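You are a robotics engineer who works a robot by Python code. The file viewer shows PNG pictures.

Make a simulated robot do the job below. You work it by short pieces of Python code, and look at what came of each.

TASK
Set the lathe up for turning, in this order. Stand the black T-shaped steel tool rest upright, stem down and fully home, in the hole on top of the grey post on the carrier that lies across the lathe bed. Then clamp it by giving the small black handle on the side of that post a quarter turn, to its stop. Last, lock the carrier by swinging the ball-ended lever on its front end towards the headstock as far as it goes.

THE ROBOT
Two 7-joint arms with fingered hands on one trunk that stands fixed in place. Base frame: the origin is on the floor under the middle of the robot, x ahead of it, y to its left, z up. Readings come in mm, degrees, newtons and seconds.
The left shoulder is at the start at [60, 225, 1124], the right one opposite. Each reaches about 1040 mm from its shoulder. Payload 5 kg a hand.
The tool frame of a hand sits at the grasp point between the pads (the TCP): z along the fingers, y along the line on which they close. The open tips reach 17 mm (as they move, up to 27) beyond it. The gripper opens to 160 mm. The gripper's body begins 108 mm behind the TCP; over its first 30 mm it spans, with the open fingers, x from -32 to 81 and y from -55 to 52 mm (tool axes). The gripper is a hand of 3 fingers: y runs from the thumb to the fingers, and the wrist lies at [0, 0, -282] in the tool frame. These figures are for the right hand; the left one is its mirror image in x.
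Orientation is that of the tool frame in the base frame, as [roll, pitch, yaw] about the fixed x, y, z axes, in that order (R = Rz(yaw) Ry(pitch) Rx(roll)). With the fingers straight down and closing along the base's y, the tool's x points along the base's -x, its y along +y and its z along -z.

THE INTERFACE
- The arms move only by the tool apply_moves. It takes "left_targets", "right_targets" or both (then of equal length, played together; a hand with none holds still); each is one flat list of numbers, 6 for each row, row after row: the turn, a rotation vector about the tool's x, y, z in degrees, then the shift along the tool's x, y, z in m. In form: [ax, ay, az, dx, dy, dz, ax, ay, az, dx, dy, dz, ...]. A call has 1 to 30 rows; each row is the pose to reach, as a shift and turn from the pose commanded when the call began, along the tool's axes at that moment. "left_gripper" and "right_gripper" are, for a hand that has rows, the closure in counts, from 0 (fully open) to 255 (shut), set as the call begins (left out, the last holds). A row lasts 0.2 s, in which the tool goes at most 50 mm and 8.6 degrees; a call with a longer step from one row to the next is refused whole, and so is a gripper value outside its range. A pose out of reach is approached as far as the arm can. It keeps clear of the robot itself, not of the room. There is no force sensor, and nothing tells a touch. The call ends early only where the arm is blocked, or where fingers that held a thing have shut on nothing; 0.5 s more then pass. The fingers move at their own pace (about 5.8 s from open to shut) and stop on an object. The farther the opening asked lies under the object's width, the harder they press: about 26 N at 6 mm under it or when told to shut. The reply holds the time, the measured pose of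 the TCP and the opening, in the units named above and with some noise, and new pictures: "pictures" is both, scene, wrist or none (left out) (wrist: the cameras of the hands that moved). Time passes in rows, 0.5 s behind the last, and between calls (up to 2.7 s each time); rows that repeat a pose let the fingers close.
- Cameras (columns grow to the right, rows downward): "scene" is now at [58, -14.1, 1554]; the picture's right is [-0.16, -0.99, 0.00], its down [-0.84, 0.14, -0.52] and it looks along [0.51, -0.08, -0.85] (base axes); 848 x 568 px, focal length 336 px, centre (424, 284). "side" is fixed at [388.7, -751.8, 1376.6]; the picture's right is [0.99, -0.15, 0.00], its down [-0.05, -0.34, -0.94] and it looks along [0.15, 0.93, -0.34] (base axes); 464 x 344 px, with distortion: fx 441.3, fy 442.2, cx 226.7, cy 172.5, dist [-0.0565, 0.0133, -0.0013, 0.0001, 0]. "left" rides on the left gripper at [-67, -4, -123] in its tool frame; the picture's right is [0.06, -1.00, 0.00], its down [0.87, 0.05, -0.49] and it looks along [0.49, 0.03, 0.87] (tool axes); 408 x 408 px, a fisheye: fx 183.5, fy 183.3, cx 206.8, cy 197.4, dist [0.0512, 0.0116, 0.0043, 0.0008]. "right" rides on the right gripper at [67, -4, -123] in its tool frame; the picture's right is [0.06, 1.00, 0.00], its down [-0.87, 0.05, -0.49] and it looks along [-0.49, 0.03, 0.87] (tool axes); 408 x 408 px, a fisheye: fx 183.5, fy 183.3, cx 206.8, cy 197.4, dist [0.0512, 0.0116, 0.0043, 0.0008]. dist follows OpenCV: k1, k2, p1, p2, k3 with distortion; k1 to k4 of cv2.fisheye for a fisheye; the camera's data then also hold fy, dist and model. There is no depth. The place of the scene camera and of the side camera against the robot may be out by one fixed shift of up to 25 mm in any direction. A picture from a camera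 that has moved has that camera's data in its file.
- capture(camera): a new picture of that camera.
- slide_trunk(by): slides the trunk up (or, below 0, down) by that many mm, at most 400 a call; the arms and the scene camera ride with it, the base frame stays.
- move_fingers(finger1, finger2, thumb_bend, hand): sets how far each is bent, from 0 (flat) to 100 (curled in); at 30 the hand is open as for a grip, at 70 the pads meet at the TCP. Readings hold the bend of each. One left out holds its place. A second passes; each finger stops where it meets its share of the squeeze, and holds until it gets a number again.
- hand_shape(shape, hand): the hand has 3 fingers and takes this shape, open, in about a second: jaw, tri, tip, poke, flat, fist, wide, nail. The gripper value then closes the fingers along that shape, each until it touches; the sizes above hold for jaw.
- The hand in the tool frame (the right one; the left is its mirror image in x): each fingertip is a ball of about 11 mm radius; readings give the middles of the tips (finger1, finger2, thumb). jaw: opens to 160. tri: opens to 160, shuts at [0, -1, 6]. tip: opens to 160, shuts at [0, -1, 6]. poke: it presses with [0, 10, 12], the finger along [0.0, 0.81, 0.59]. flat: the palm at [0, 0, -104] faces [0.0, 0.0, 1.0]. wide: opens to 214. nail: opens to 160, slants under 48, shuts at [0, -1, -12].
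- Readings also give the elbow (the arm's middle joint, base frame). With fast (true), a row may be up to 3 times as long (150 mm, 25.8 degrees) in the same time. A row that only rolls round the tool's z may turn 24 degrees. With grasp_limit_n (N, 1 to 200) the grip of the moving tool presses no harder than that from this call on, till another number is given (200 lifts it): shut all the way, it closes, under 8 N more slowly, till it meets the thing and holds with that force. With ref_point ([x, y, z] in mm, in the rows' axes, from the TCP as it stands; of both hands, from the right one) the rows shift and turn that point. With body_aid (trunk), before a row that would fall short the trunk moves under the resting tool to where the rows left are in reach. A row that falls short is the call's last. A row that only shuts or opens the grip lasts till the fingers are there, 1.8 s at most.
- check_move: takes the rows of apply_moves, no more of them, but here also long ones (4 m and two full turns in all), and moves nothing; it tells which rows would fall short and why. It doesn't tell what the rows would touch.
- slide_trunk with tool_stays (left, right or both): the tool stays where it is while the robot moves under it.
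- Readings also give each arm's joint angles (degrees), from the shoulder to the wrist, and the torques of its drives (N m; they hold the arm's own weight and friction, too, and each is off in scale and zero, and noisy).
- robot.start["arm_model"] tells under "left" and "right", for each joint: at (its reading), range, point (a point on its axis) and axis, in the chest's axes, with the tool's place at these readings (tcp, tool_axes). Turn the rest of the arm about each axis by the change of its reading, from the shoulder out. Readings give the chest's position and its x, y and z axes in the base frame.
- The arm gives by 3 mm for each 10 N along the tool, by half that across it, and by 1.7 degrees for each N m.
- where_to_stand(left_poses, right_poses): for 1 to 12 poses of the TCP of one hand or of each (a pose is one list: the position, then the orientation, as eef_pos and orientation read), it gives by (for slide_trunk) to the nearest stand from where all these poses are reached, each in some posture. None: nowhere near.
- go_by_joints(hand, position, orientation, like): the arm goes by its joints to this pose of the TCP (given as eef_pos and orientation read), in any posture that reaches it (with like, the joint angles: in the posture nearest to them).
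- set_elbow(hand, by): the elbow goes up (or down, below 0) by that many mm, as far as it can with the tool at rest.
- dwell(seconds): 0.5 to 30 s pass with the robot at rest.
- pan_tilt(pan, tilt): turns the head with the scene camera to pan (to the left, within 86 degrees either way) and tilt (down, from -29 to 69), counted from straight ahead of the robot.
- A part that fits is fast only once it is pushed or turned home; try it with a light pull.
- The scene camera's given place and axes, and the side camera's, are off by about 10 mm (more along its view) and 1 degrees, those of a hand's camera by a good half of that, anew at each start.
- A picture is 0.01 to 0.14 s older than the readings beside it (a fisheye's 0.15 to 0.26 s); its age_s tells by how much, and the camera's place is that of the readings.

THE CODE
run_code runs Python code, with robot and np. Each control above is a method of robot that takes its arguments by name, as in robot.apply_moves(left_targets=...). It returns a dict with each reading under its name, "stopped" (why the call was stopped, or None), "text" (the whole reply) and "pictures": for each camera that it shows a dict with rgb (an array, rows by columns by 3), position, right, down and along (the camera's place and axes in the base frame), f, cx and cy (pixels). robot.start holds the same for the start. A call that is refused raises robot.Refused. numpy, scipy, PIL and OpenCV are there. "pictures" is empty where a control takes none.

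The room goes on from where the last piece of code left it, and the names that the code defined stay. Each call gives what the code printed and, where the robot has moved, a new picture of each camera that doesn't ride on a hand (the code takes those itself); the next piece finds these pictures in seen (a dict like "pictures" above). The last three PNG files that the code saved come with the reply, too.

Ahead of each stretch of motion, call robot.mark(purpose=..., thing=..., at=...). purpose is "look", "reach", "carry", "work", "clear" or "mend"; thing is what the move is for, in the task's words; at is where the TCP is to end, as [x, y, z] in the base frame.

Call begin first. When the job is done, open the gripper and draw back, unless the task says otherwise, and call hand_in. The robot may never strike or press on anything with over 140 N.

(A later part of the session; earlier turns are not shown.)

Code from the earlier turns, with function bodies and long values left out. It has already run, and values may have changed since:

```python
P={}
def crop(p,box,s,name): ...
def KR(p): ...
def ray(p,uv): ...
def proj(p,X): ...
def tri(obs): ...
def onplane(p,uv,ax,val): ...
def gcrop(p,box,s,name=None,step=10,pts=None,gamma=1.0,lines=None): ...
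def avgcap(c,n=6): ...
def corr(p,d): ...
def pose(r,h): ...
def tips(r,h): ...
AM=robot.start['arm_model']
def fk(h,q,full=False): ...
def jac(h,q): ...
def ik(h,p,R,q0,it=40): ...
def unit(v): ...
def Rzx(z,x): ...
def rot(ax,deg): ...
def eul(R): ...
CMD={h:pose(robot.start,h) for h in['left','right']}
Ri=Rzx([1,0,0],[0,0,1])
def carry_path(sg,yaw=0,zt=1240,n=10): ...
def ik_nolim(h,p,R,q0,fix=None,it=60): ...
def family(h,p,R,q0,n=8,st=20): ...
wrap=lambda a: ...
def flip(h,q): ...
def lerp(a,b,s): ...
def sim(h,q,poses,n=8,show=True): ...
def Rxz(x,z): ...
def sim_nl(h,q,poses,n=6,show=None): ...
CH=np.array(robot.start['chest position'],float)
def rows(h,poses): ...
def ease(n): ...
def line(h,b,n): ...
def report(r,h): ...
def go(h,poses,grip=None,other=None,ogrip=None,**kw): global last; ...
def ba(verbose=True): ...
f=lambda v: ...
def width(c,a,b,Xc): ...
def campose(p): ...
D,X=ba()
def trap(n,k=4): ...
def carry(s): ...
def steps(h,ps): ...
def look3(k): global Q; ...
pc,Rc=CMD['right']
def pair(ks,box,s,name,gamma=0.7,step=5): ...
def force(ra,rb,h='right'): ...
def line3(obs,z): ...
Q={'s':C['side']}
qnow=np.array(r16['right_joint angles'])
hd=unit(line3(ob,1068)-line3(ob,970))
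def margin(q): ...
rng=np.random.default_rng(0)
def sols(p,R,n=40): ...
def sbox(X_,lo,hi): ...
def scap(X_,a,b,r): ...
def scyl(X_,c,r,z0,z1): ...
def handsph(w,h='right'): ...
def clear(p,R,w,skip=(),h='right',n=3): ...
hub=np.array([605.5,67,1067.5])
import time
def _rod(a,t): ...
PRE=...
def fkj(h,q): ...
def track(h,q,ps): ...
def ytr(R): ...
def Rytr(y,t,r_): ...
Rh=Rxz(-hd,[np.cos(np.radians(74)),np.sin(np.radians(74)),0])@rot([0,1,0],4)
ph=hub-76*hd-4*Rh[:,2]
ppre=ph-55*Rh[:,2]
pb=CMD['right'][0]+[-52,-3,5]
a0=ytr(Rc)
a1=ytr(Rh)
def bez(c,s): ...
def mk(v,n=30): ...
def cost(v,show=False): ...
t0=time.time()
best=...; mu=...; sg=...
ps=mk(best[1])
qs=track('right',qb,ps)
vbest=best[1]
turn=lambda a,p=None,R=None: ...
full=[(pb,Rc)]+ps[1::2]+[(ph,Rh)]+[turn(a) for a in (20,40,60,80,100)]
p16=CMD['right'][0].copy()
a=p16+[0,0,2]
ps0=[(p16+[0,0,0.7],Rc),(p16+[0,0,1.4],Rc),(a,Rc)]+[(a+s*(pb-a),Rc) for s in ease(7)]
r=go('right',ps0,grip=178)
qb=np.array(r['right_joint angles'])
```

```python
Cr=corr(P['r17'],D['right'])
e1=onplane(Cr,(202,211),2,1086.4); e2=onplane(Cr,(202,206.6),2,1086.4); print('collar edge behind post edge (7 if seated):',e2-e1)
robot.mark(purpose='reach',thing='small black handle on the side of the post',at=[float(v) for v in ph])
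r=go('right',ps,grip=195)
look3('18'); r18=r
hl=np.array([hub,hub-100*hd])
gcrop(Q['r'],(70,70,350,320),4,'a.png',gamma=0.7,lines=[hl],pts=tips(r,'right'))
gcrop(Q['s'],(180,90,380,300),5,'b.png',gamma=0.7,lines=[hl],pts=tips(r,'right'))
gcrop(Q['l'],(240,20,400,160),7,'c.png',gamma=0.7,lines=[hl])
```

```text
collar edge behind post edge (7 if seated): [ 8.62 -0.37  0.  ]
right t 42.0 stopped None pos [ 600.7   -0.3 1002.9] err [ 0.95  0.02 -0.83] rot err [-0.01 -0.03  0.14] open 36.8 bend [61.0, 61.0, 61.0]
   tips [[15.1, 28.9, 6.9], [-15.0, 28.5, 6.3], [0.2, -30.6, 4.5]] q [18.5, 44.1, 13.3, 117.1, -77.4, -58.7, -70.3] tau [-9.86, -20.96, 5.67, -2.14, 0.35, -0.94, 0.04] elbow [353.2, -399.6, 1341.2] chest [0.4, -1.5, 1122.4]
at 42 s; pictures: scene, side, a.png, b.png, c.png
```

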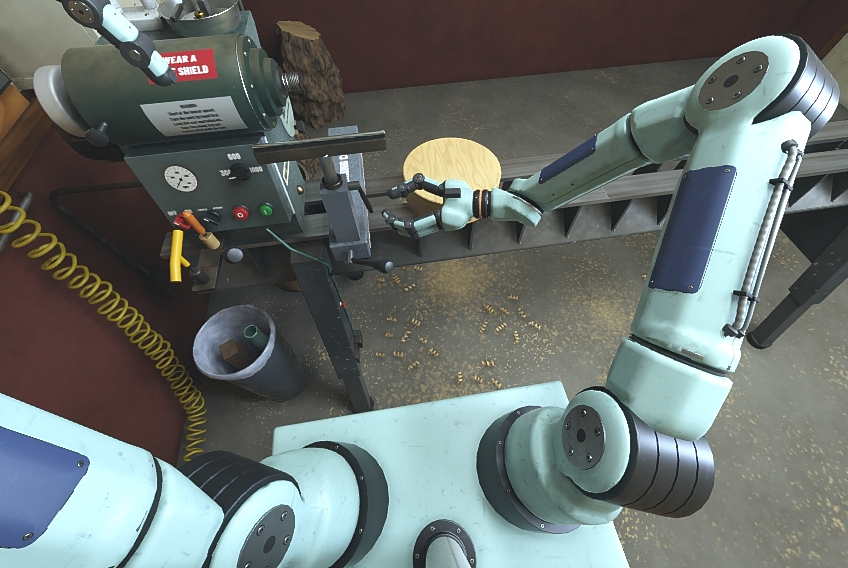

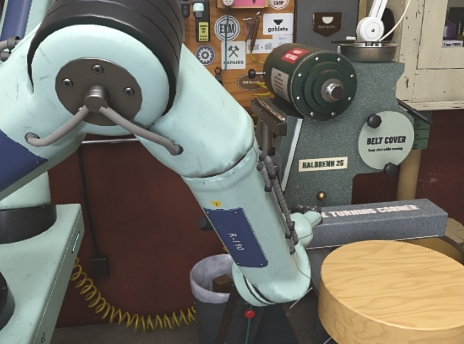

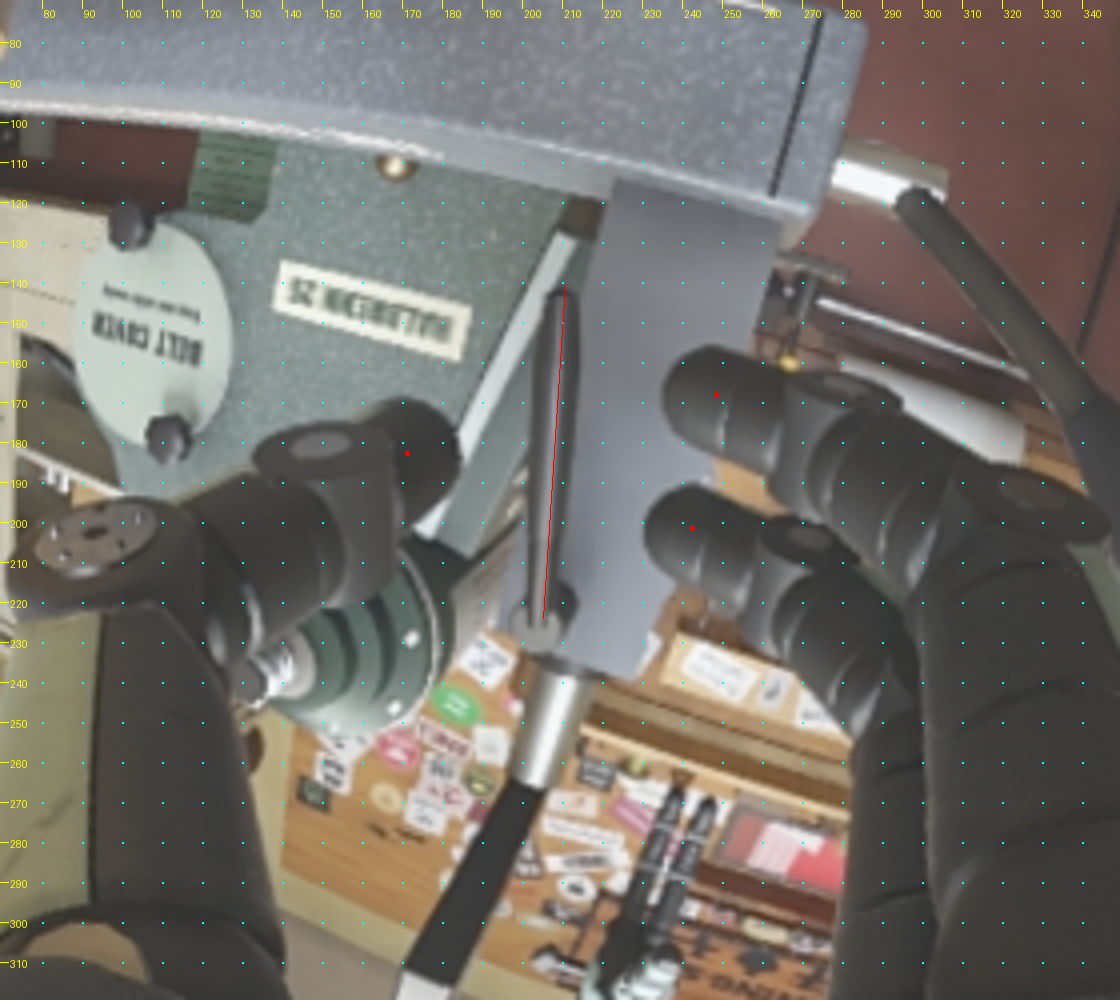

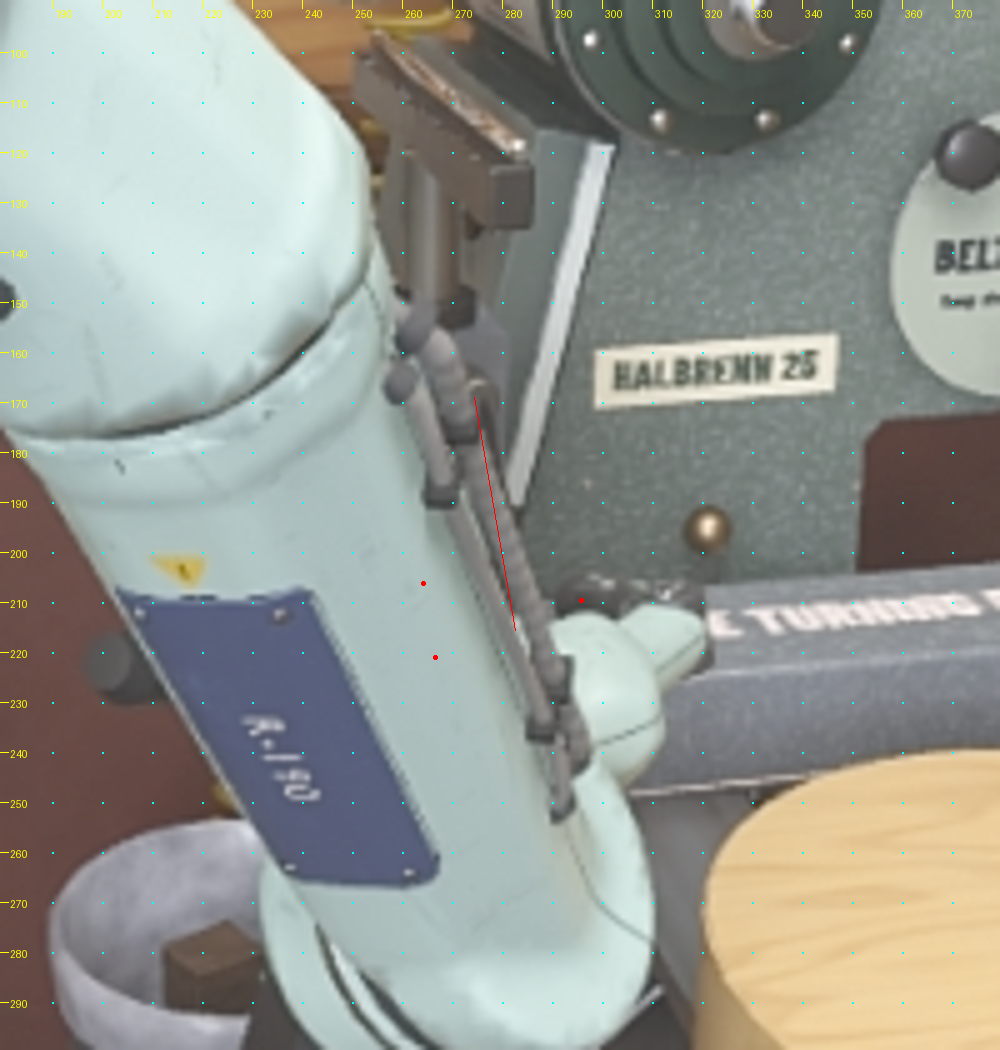

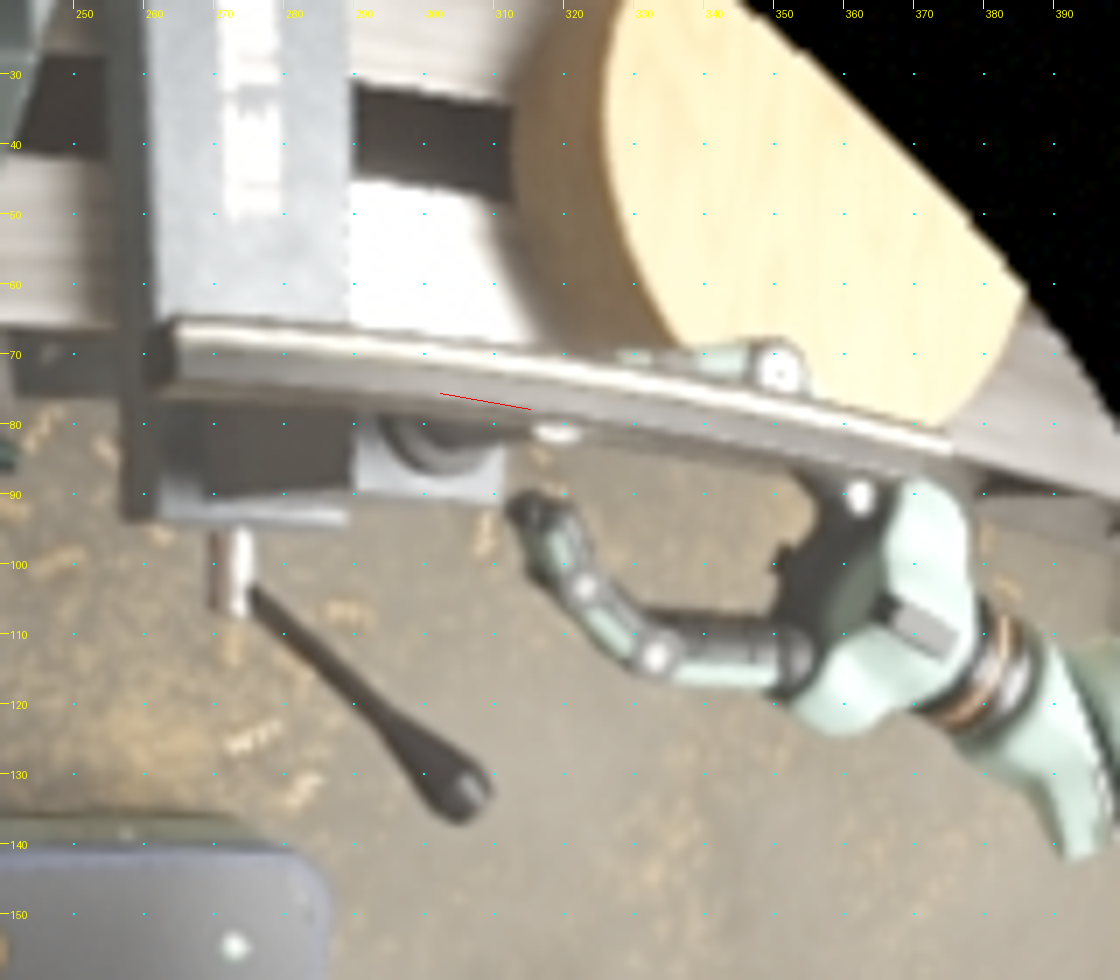

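```python
hub=np.array([606.2,67,1067.5]); ph=hub-75*hd-2.5*Rh[:,2]+0.3*Rh[:,1]
r=go('right',line('right',(ph,Rh),7),grip=212); r19=r
P['r19']=avgcap('right')
gcrop(corr(P['r19'],D['right']),(120,90,300,290),5,'a.png',gamma=0.7,pts=tips(r,'right'))
print(force(r18,r19))
if np.linalg.norm(pose(r,'right')[0]-ph)<2.5:
    r=go('right',[(ph,Rh)],grip=255); r20=r
    P['r20']=avgcap('right'); gcrop(corr(P['r20'],D['right']),(120,90,300,290),5,'b.png',gamma=0.7,pts=tips(r,'right')); print(force(r19,r20))
    gcrop(avgcap('scene'),(300,140,460,280),7,'c.png',gamma=0.7)
```

```text
right t 43.8 stopped None pos [617.6  51.7 993.7] err [ 0.34 -1.12 -1.12] rot err [ 0.15 -0.11  0.06] open 26.6 bend [63.0, 64.0, 63.0]
   tips [[15.1, 23.6, 7.8], [-15.3, 24.0, 5.1], [-0.2, -25.5, 4.6]] q [13.8, 48.9, 15.1, 113.9, -72.5, -54.7, -74.6] tau [-11.52, -21.22, 6.7, -1.77, 0.21, -1.03, -0.11] elbow [381.8, -369.7, 1322.3] chest [0.6, -1.6, 1122.4]
[ 0.38 -1.97 -1.08]
right t 45.5 stopped None pos [618.6  54.7 993.4] err [ 1.34  1.88 -1.42] rot err [ 0.11 -0.04  0.05] open 6.1 bend [70.0, 70.0, 68.0]
   tips [[14.9, 11.6, 6.5], [-15.0, 11.2, 6.0], [0.1, -14.4, 3.6]] q [13.7, 49.0, 15.1, 113.9, -72.4, -54.6, -74.6] tau [-9.74, -22.22, 5.15, -2.21, 0.0, -1.23, 0.05] elbow [384.3, -366.4, 1320.0] chest [0.8, -1.3, 1122.4]
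[ 0.98  4.31 -0.7 ]
at 46 s; pictures: scene, side, a.png, b.png, c.png
```

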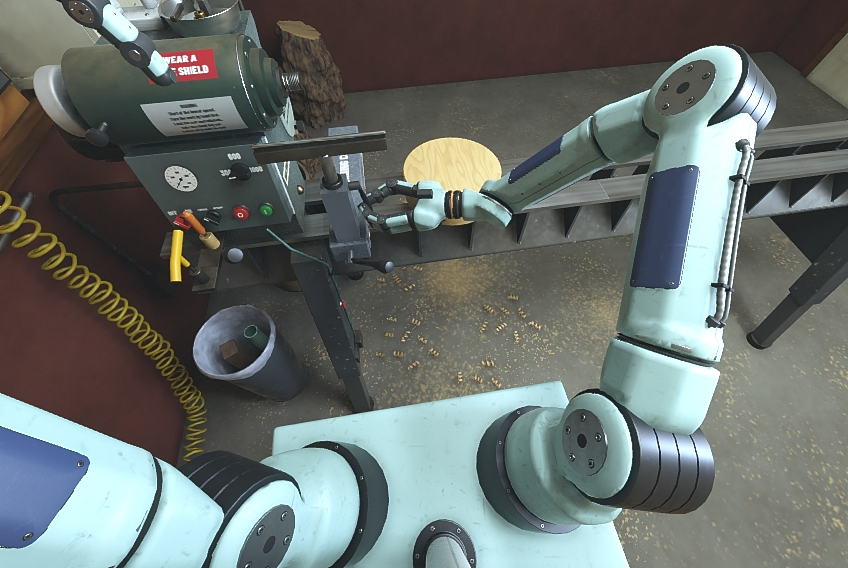

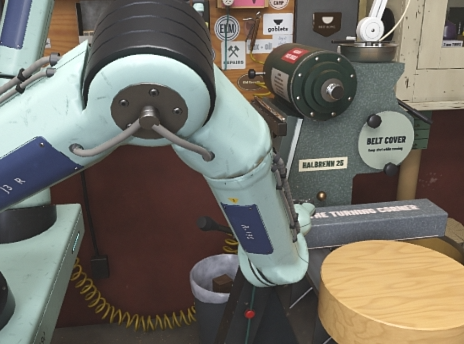

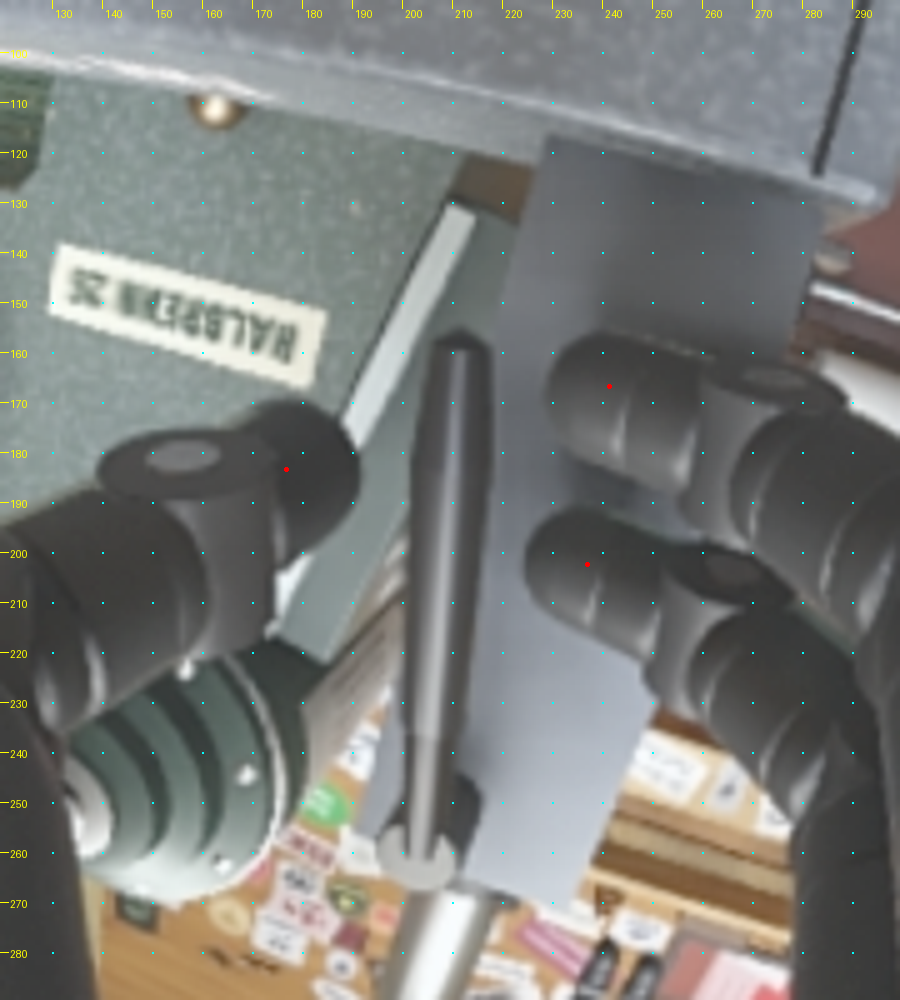

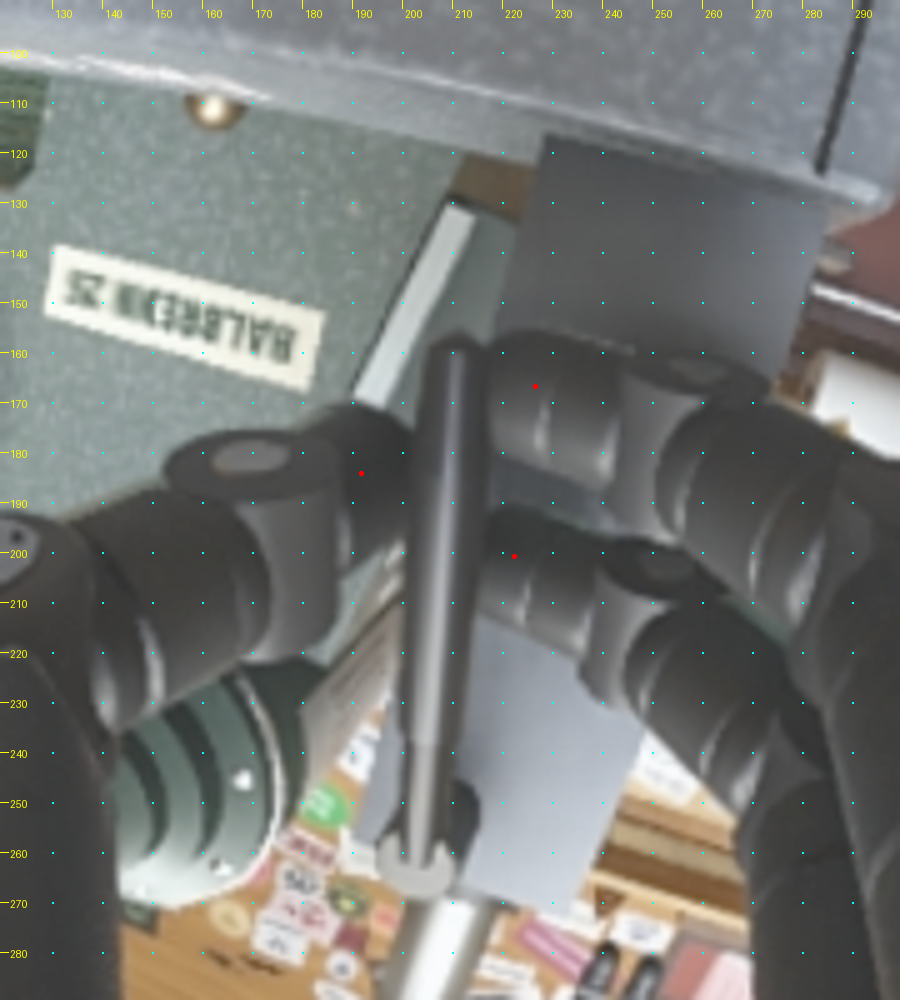

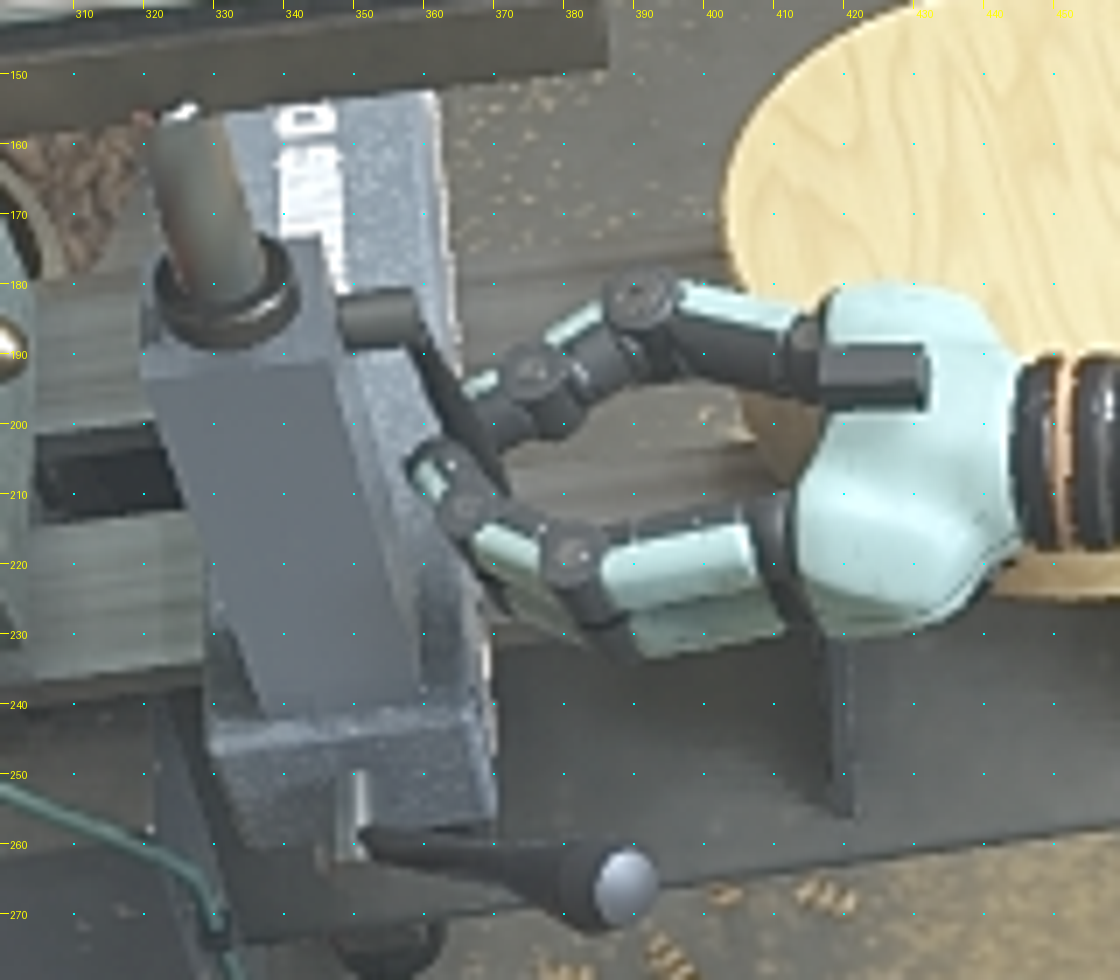

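```python
robot.mark(purpose='work',thing='small black handle on the side of the post',at=[float(v) for v in turn(90)[0]])
r=go('right',[turn(a) for a in (1,2.5,4,5)]); r21=r
P['r21']=avgcap('right'); pair(['r20','r21'],(140,100,290,290),5,'a.png',step=10); print(force(r20,r21))
```

```text
right t 46.8 stopped None pos [613.8  55.1 992.7] err [ 2.91  2.28 -1.44] rot err [ 0.04 -0.17  0.19] open 6.0 bend [70.0, 70.0, 68.0]
   tips [[15.1, 10.8, 5.6], [-15.0, 12.4, 5.0], [0.1, -14.4, 3.6]] q [13.2, 48.0, 14.9, 114.0, -74.6, -53.1, -68.5] tau [-9.61, -21.32, 4.6, -0.58, -0.39, -1.2, 0.04] elbow [375.4, -369.1, 1327.6] chest [1.0, -1.3, 1122.4]
[2.98 1.05 1.12]
at 47 s; pictures: scene, side, a.png
```

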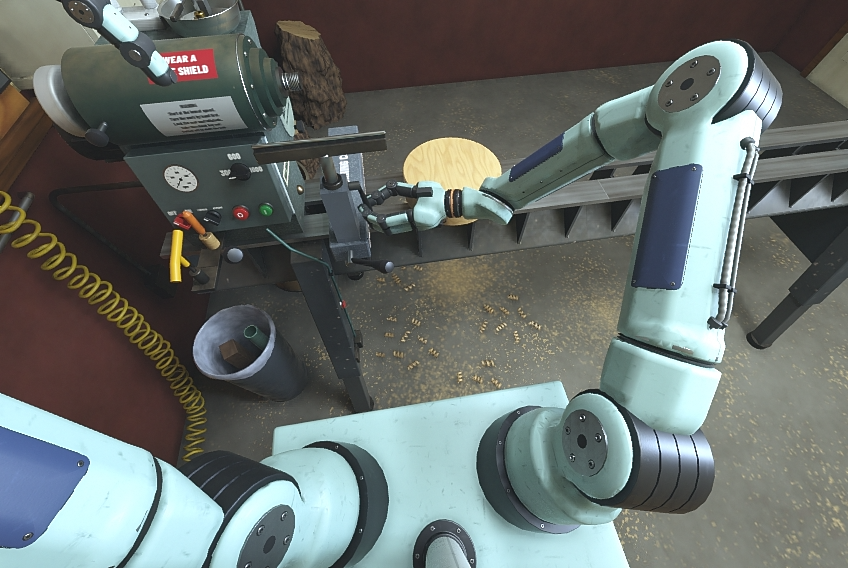

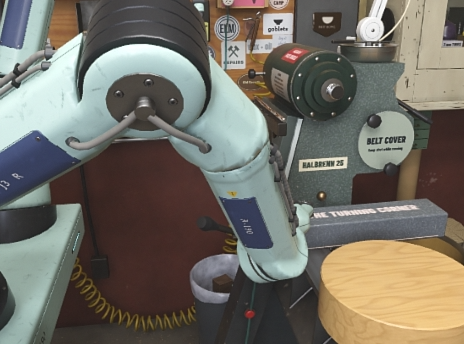

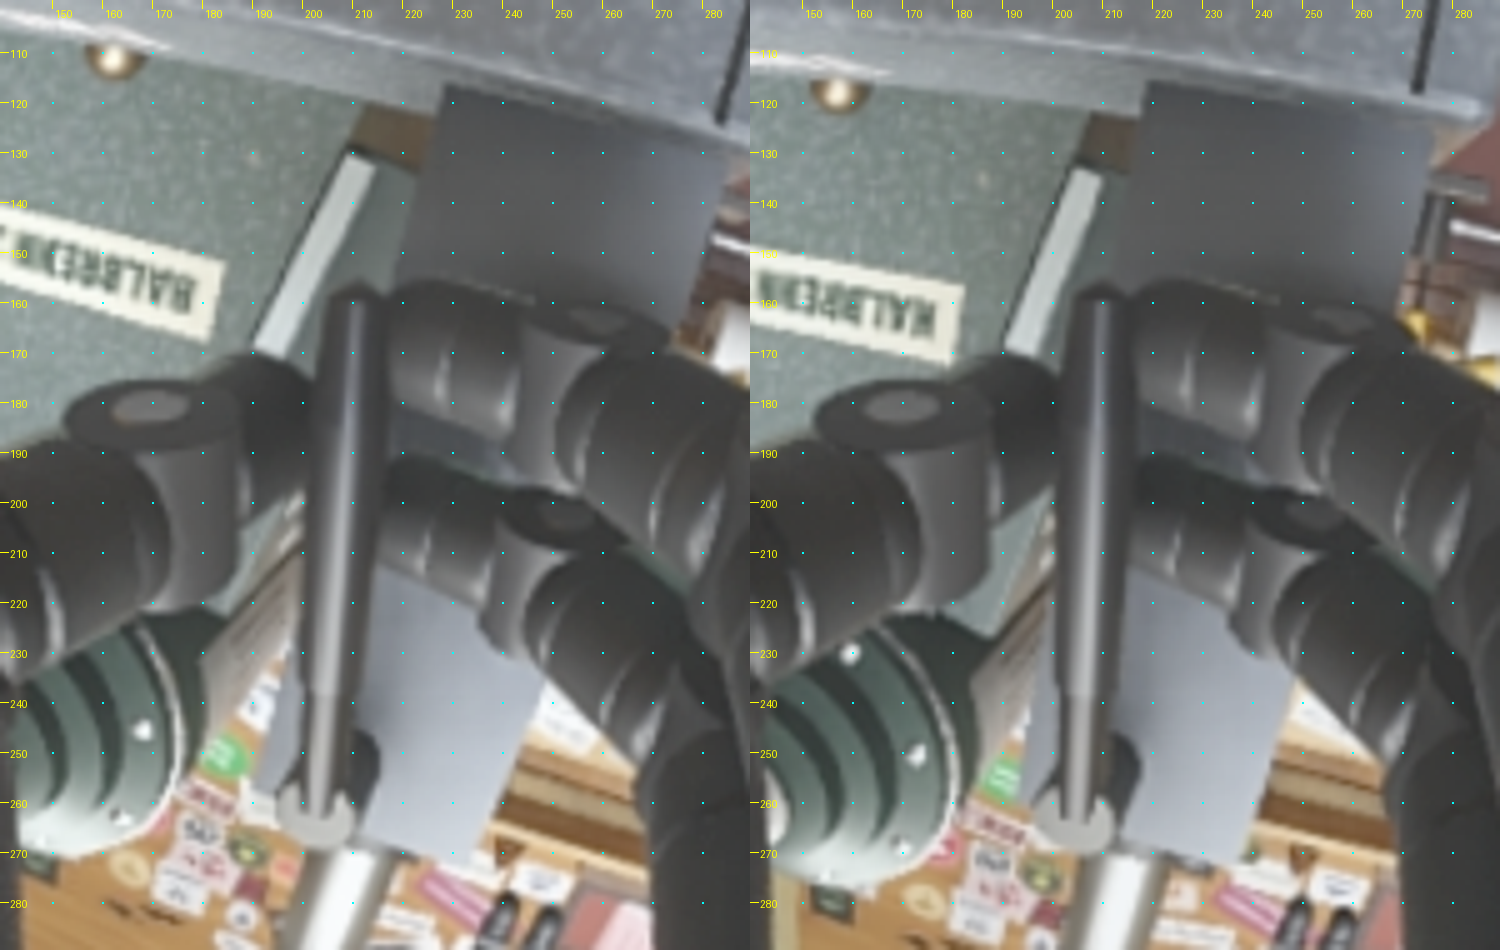

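```python
ph=ph+[0,1.0,0]
def tang(r,a):
    p,R=pose(r,'right'); e=p-CMD['right'][0]; rad=unit((CMD['right'][0]-hub)*[1,0,1]); t=np.cross([0,1,0],rad)
    return 'lag along turn %.1f radial %.1f axial %.1f'%(-e@t,e@rad,e[1])
r=go('right',[turn(5+79*s) for s in trap(16,3)]); r22=r; print(tang(r,84))
P['r22']=avgcap('right'); pair(['r21','r22'],(140,100,290,290),5,'a.png',step=10); print(force(r21,r22))
gcrop(avgcap('scene'),(300,140,460,280),7,'c.png',gamma=0.7)
```

```text
right t 50.3 stopped None pos [ 533.6   54.2 1047.6] err [-1.48  0.38 -1.3 ] rot err [-0.03  0.01  0.4 ] open 5.9 bend [70.0, 70.0, 68.0]
   tips [[15.1, 10.8, 5.6], [-15.0, 12.4, 5.0], [0.1, -14.4, 3.6]] q [4.4, 40.5, 8.8, 106.6, -105.1, -69.1, 48.6] tau [-8.44, -25.66, 5.34, -5.92, 3.63, -0.58, 0.07] elbow [349.2, -339.8, 1380.9] chest [0.9, -1.3, 1122.4]
lag along turn 0.9 radial 1.8 axial 0.4
[-9.05 -0.04 -7.48]
at 50 s; pictures: scene, side, a.png, c.png
```

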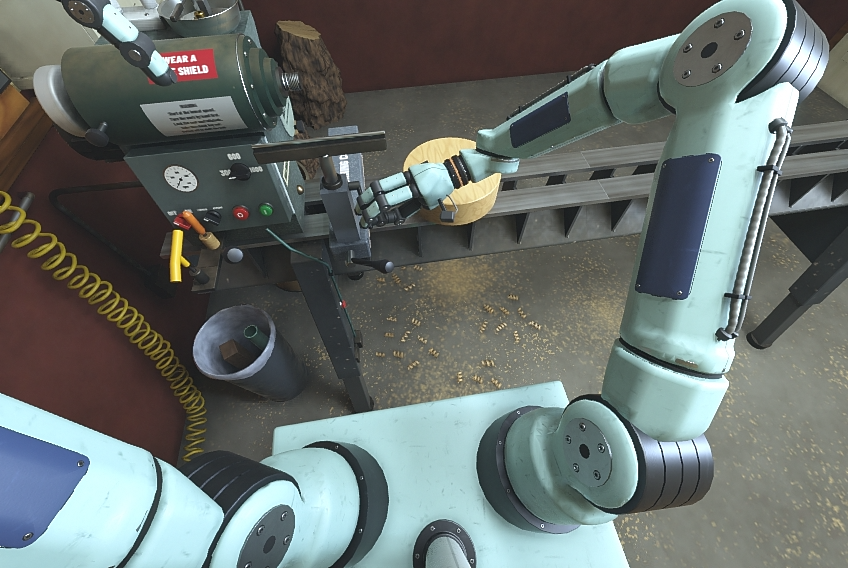

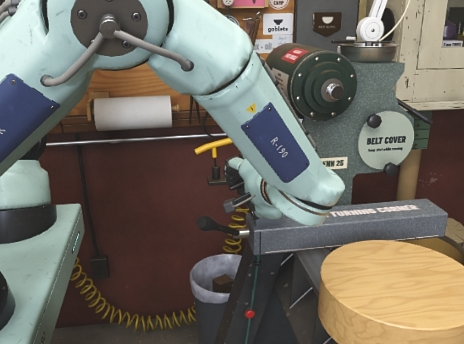

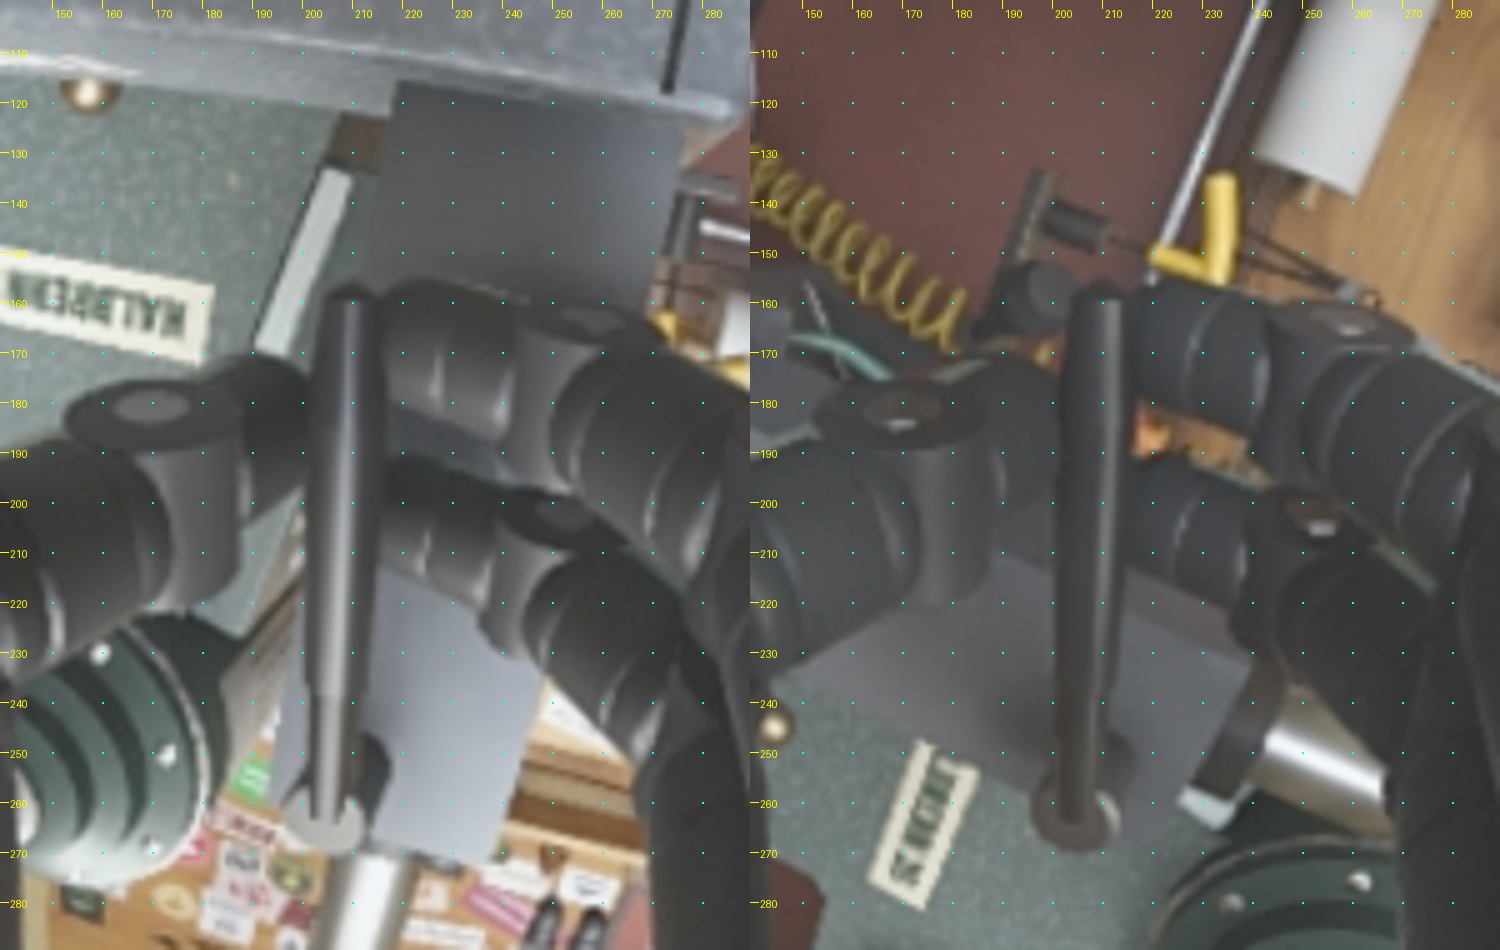

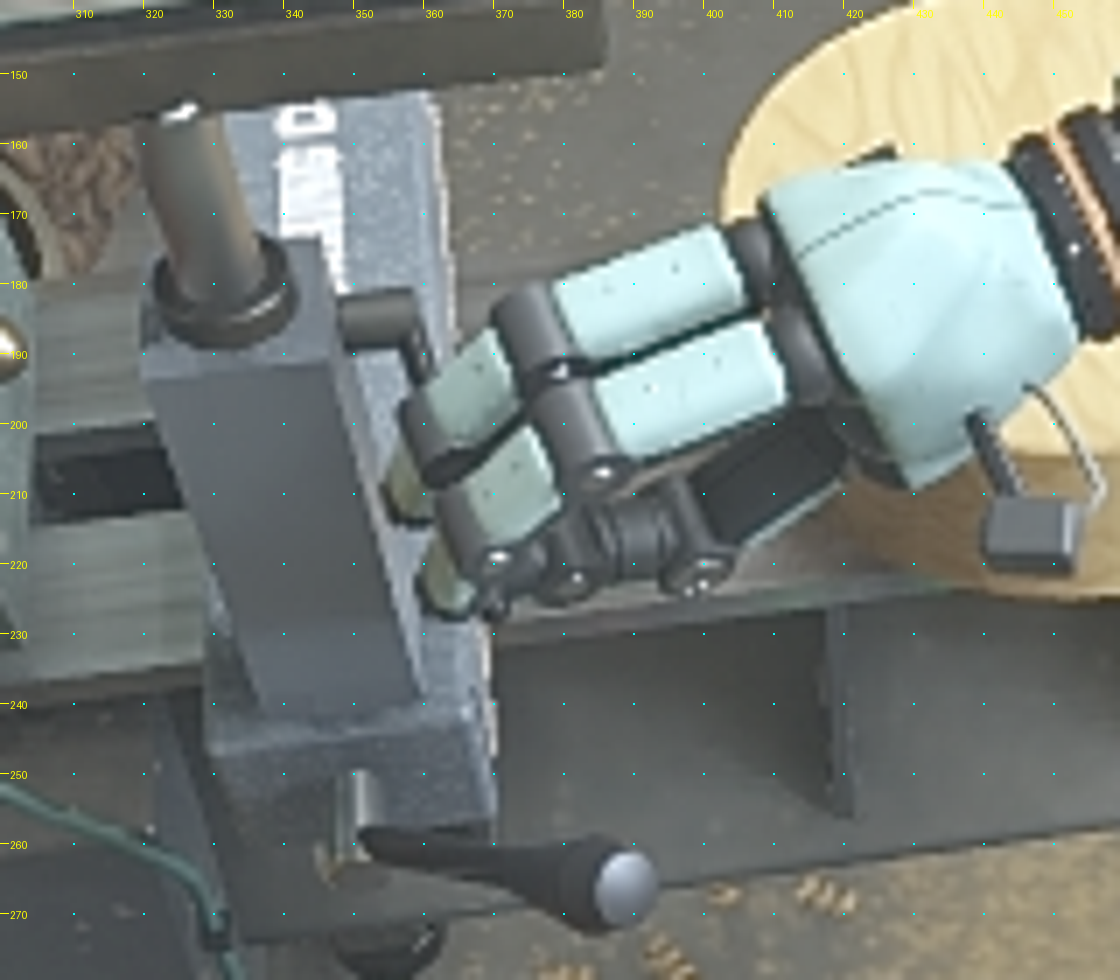

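```python
off=np.array([-1.0,0,0])
r=go('right',[(turn(84+12*s)[0]+off*s,turn(84+12*s)[1]) for s in trap(6,2)]); r23=r; print(tang(r,96))
P['r23']=avgcap('right'); pair(['r22','r23'],(140,100,290,290),5,'a.png',step=10); print(force(r22,r23))
def hangle(k,uv):
    t=onplane(corr(P[k],D['right']),uv,1,51.0); return t,np.degrees(np.arctan2(-(t[0]-605.6),-(t[2]-1067.5)))
print(hangle('r20',(210.5,159)),hangle('r22',(209,159)))
```

```text
right t 51.8 stopped None pos [ 532.8   55.7 1059.1] err [ 1.03  1.88 -4.99] rot err [-0.35 -0.25  0.48] open 5.7 bend [71.0, 70.0, 68.0]
   tips [[14.3, 8.6, 5.9], [-15.0, 10.8, 5.6], [-0.1, -17.3, 5.1]] q [4.2, 41.6, 8.8, 103.3, -105.6, -75.1, 64.5] tau [-10.67, -28.74, 8.94, -6.88, 5.64, -1.16, 0.29] elbow [354.9, -333.1, 1377.8] chest [1.2, -1.2, 1122.2]
lag along turn 5.0 radial -0.8 axial 1.9
[ 0.12 -2.32 -8.25]
(array([623.51,  51.  , 972.21]), np.float64(-10.646836131420395)) (array([ 513.8 ,   51.  , 1037.64]), np.float64(71.98178699947242))
at 52 s; pictures: scene, side, a.png
```

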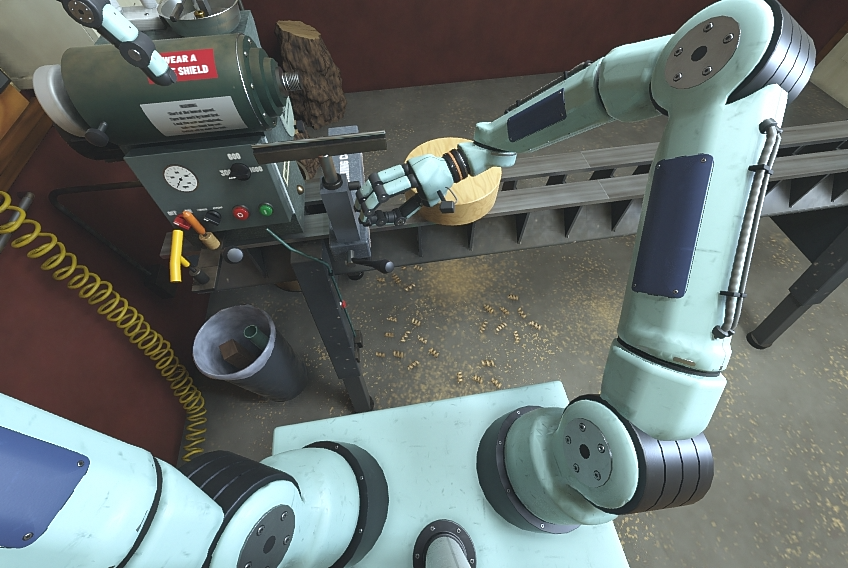

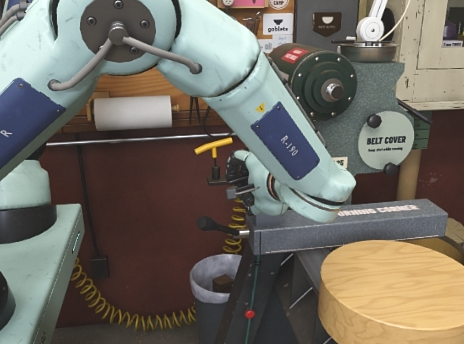

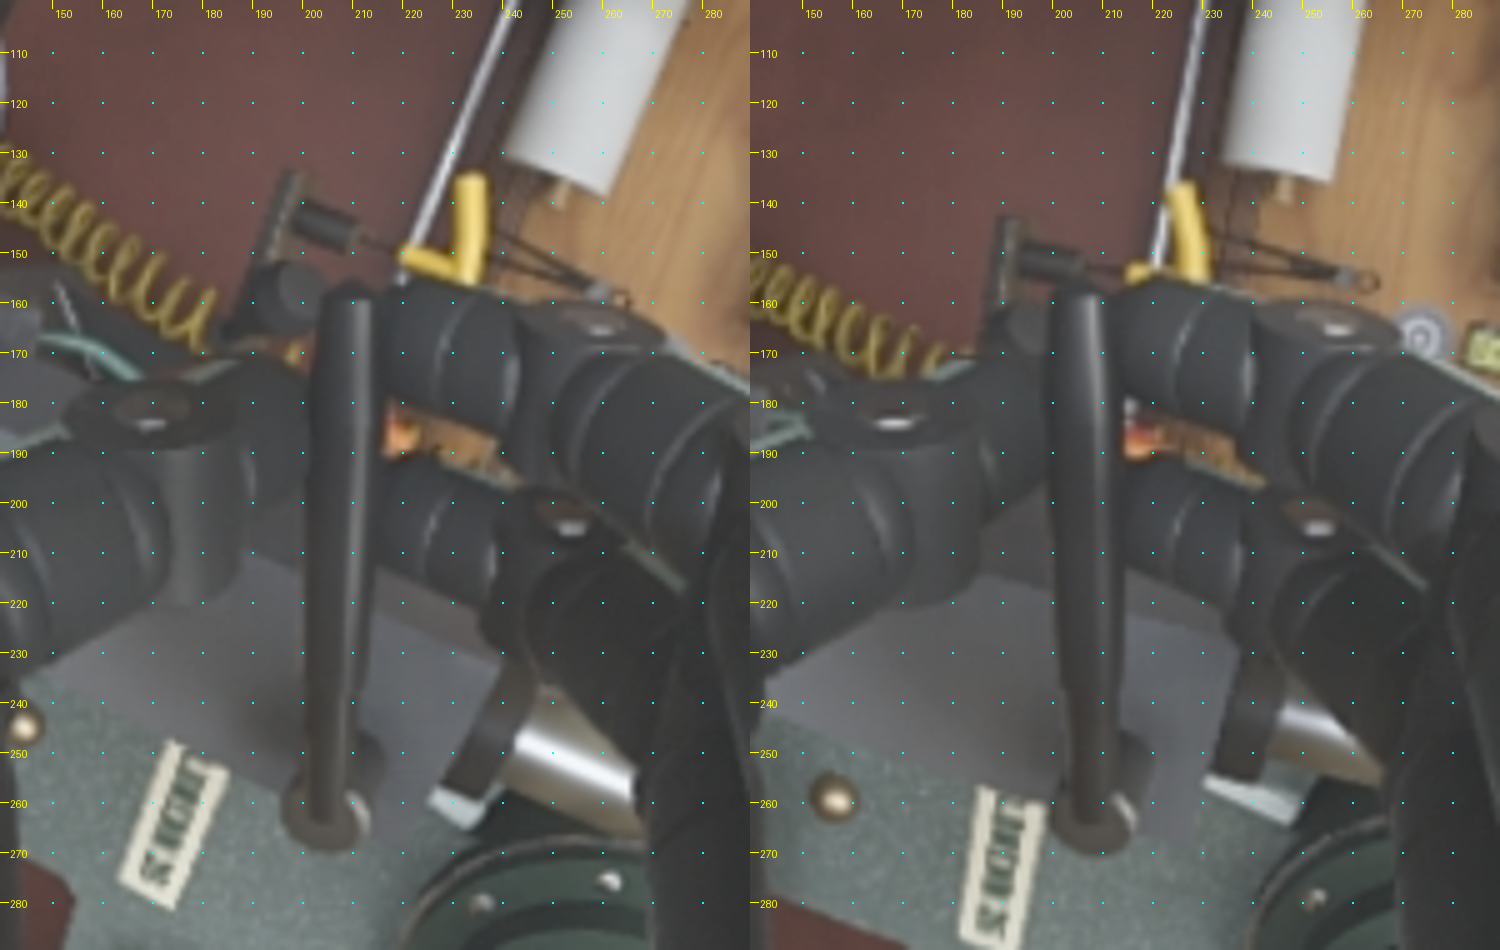

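```python
print(hangle('r23',(205,158.5)))
P['sc23']=avgcap('scene')
r=go('right',[(turn(a)[0]+off,turn(a)[1]) for a in (97.5,99)]); r24=r; print(tang(r,99))
P['r24']=avgcap('right'); pair(['r23','r24'],(170,140,260,280),8,'a.png',step=10,gamma=0.55); print(force(r23,r24))
P['sc24']=avgcap('scene'); pair(['sc23','sc24'],(335,170,400,240),12,'b.png',gamma=0.6)
```

```text
(array([ 509.74,   51.  , 1051.74]), np.float64(80.66267856530337))
right t 52.5 stopped None pos [ 532.1   55.3 1060.8] err [ 0.41  1.48 -7.14] rot err [-0.7   0.05  0.42] open 5.9 bend [72.0, 70.0, 67.0]
   tips [[15.7, 6.4, 4.4], [-15.6, 10.8, 4.7], [0.8, -19.3, 5.8]] q [4.1, 41.9, 8.8, 102.4, -105.6, -76.5, 68.9] tau [-12.54, -29.8, 10.32, -6.65, 6.52, -1.98, 0.32] elbow [355.4, -331.7, 1375.8] chest [0.2, 0.3, 1122.9]
lag along turn 7.1 radial -0.5 axial 1.5
[ 1.53 -1.33 -3.45]
at 53 s; pictures: scene, side, a.png, b.png
```

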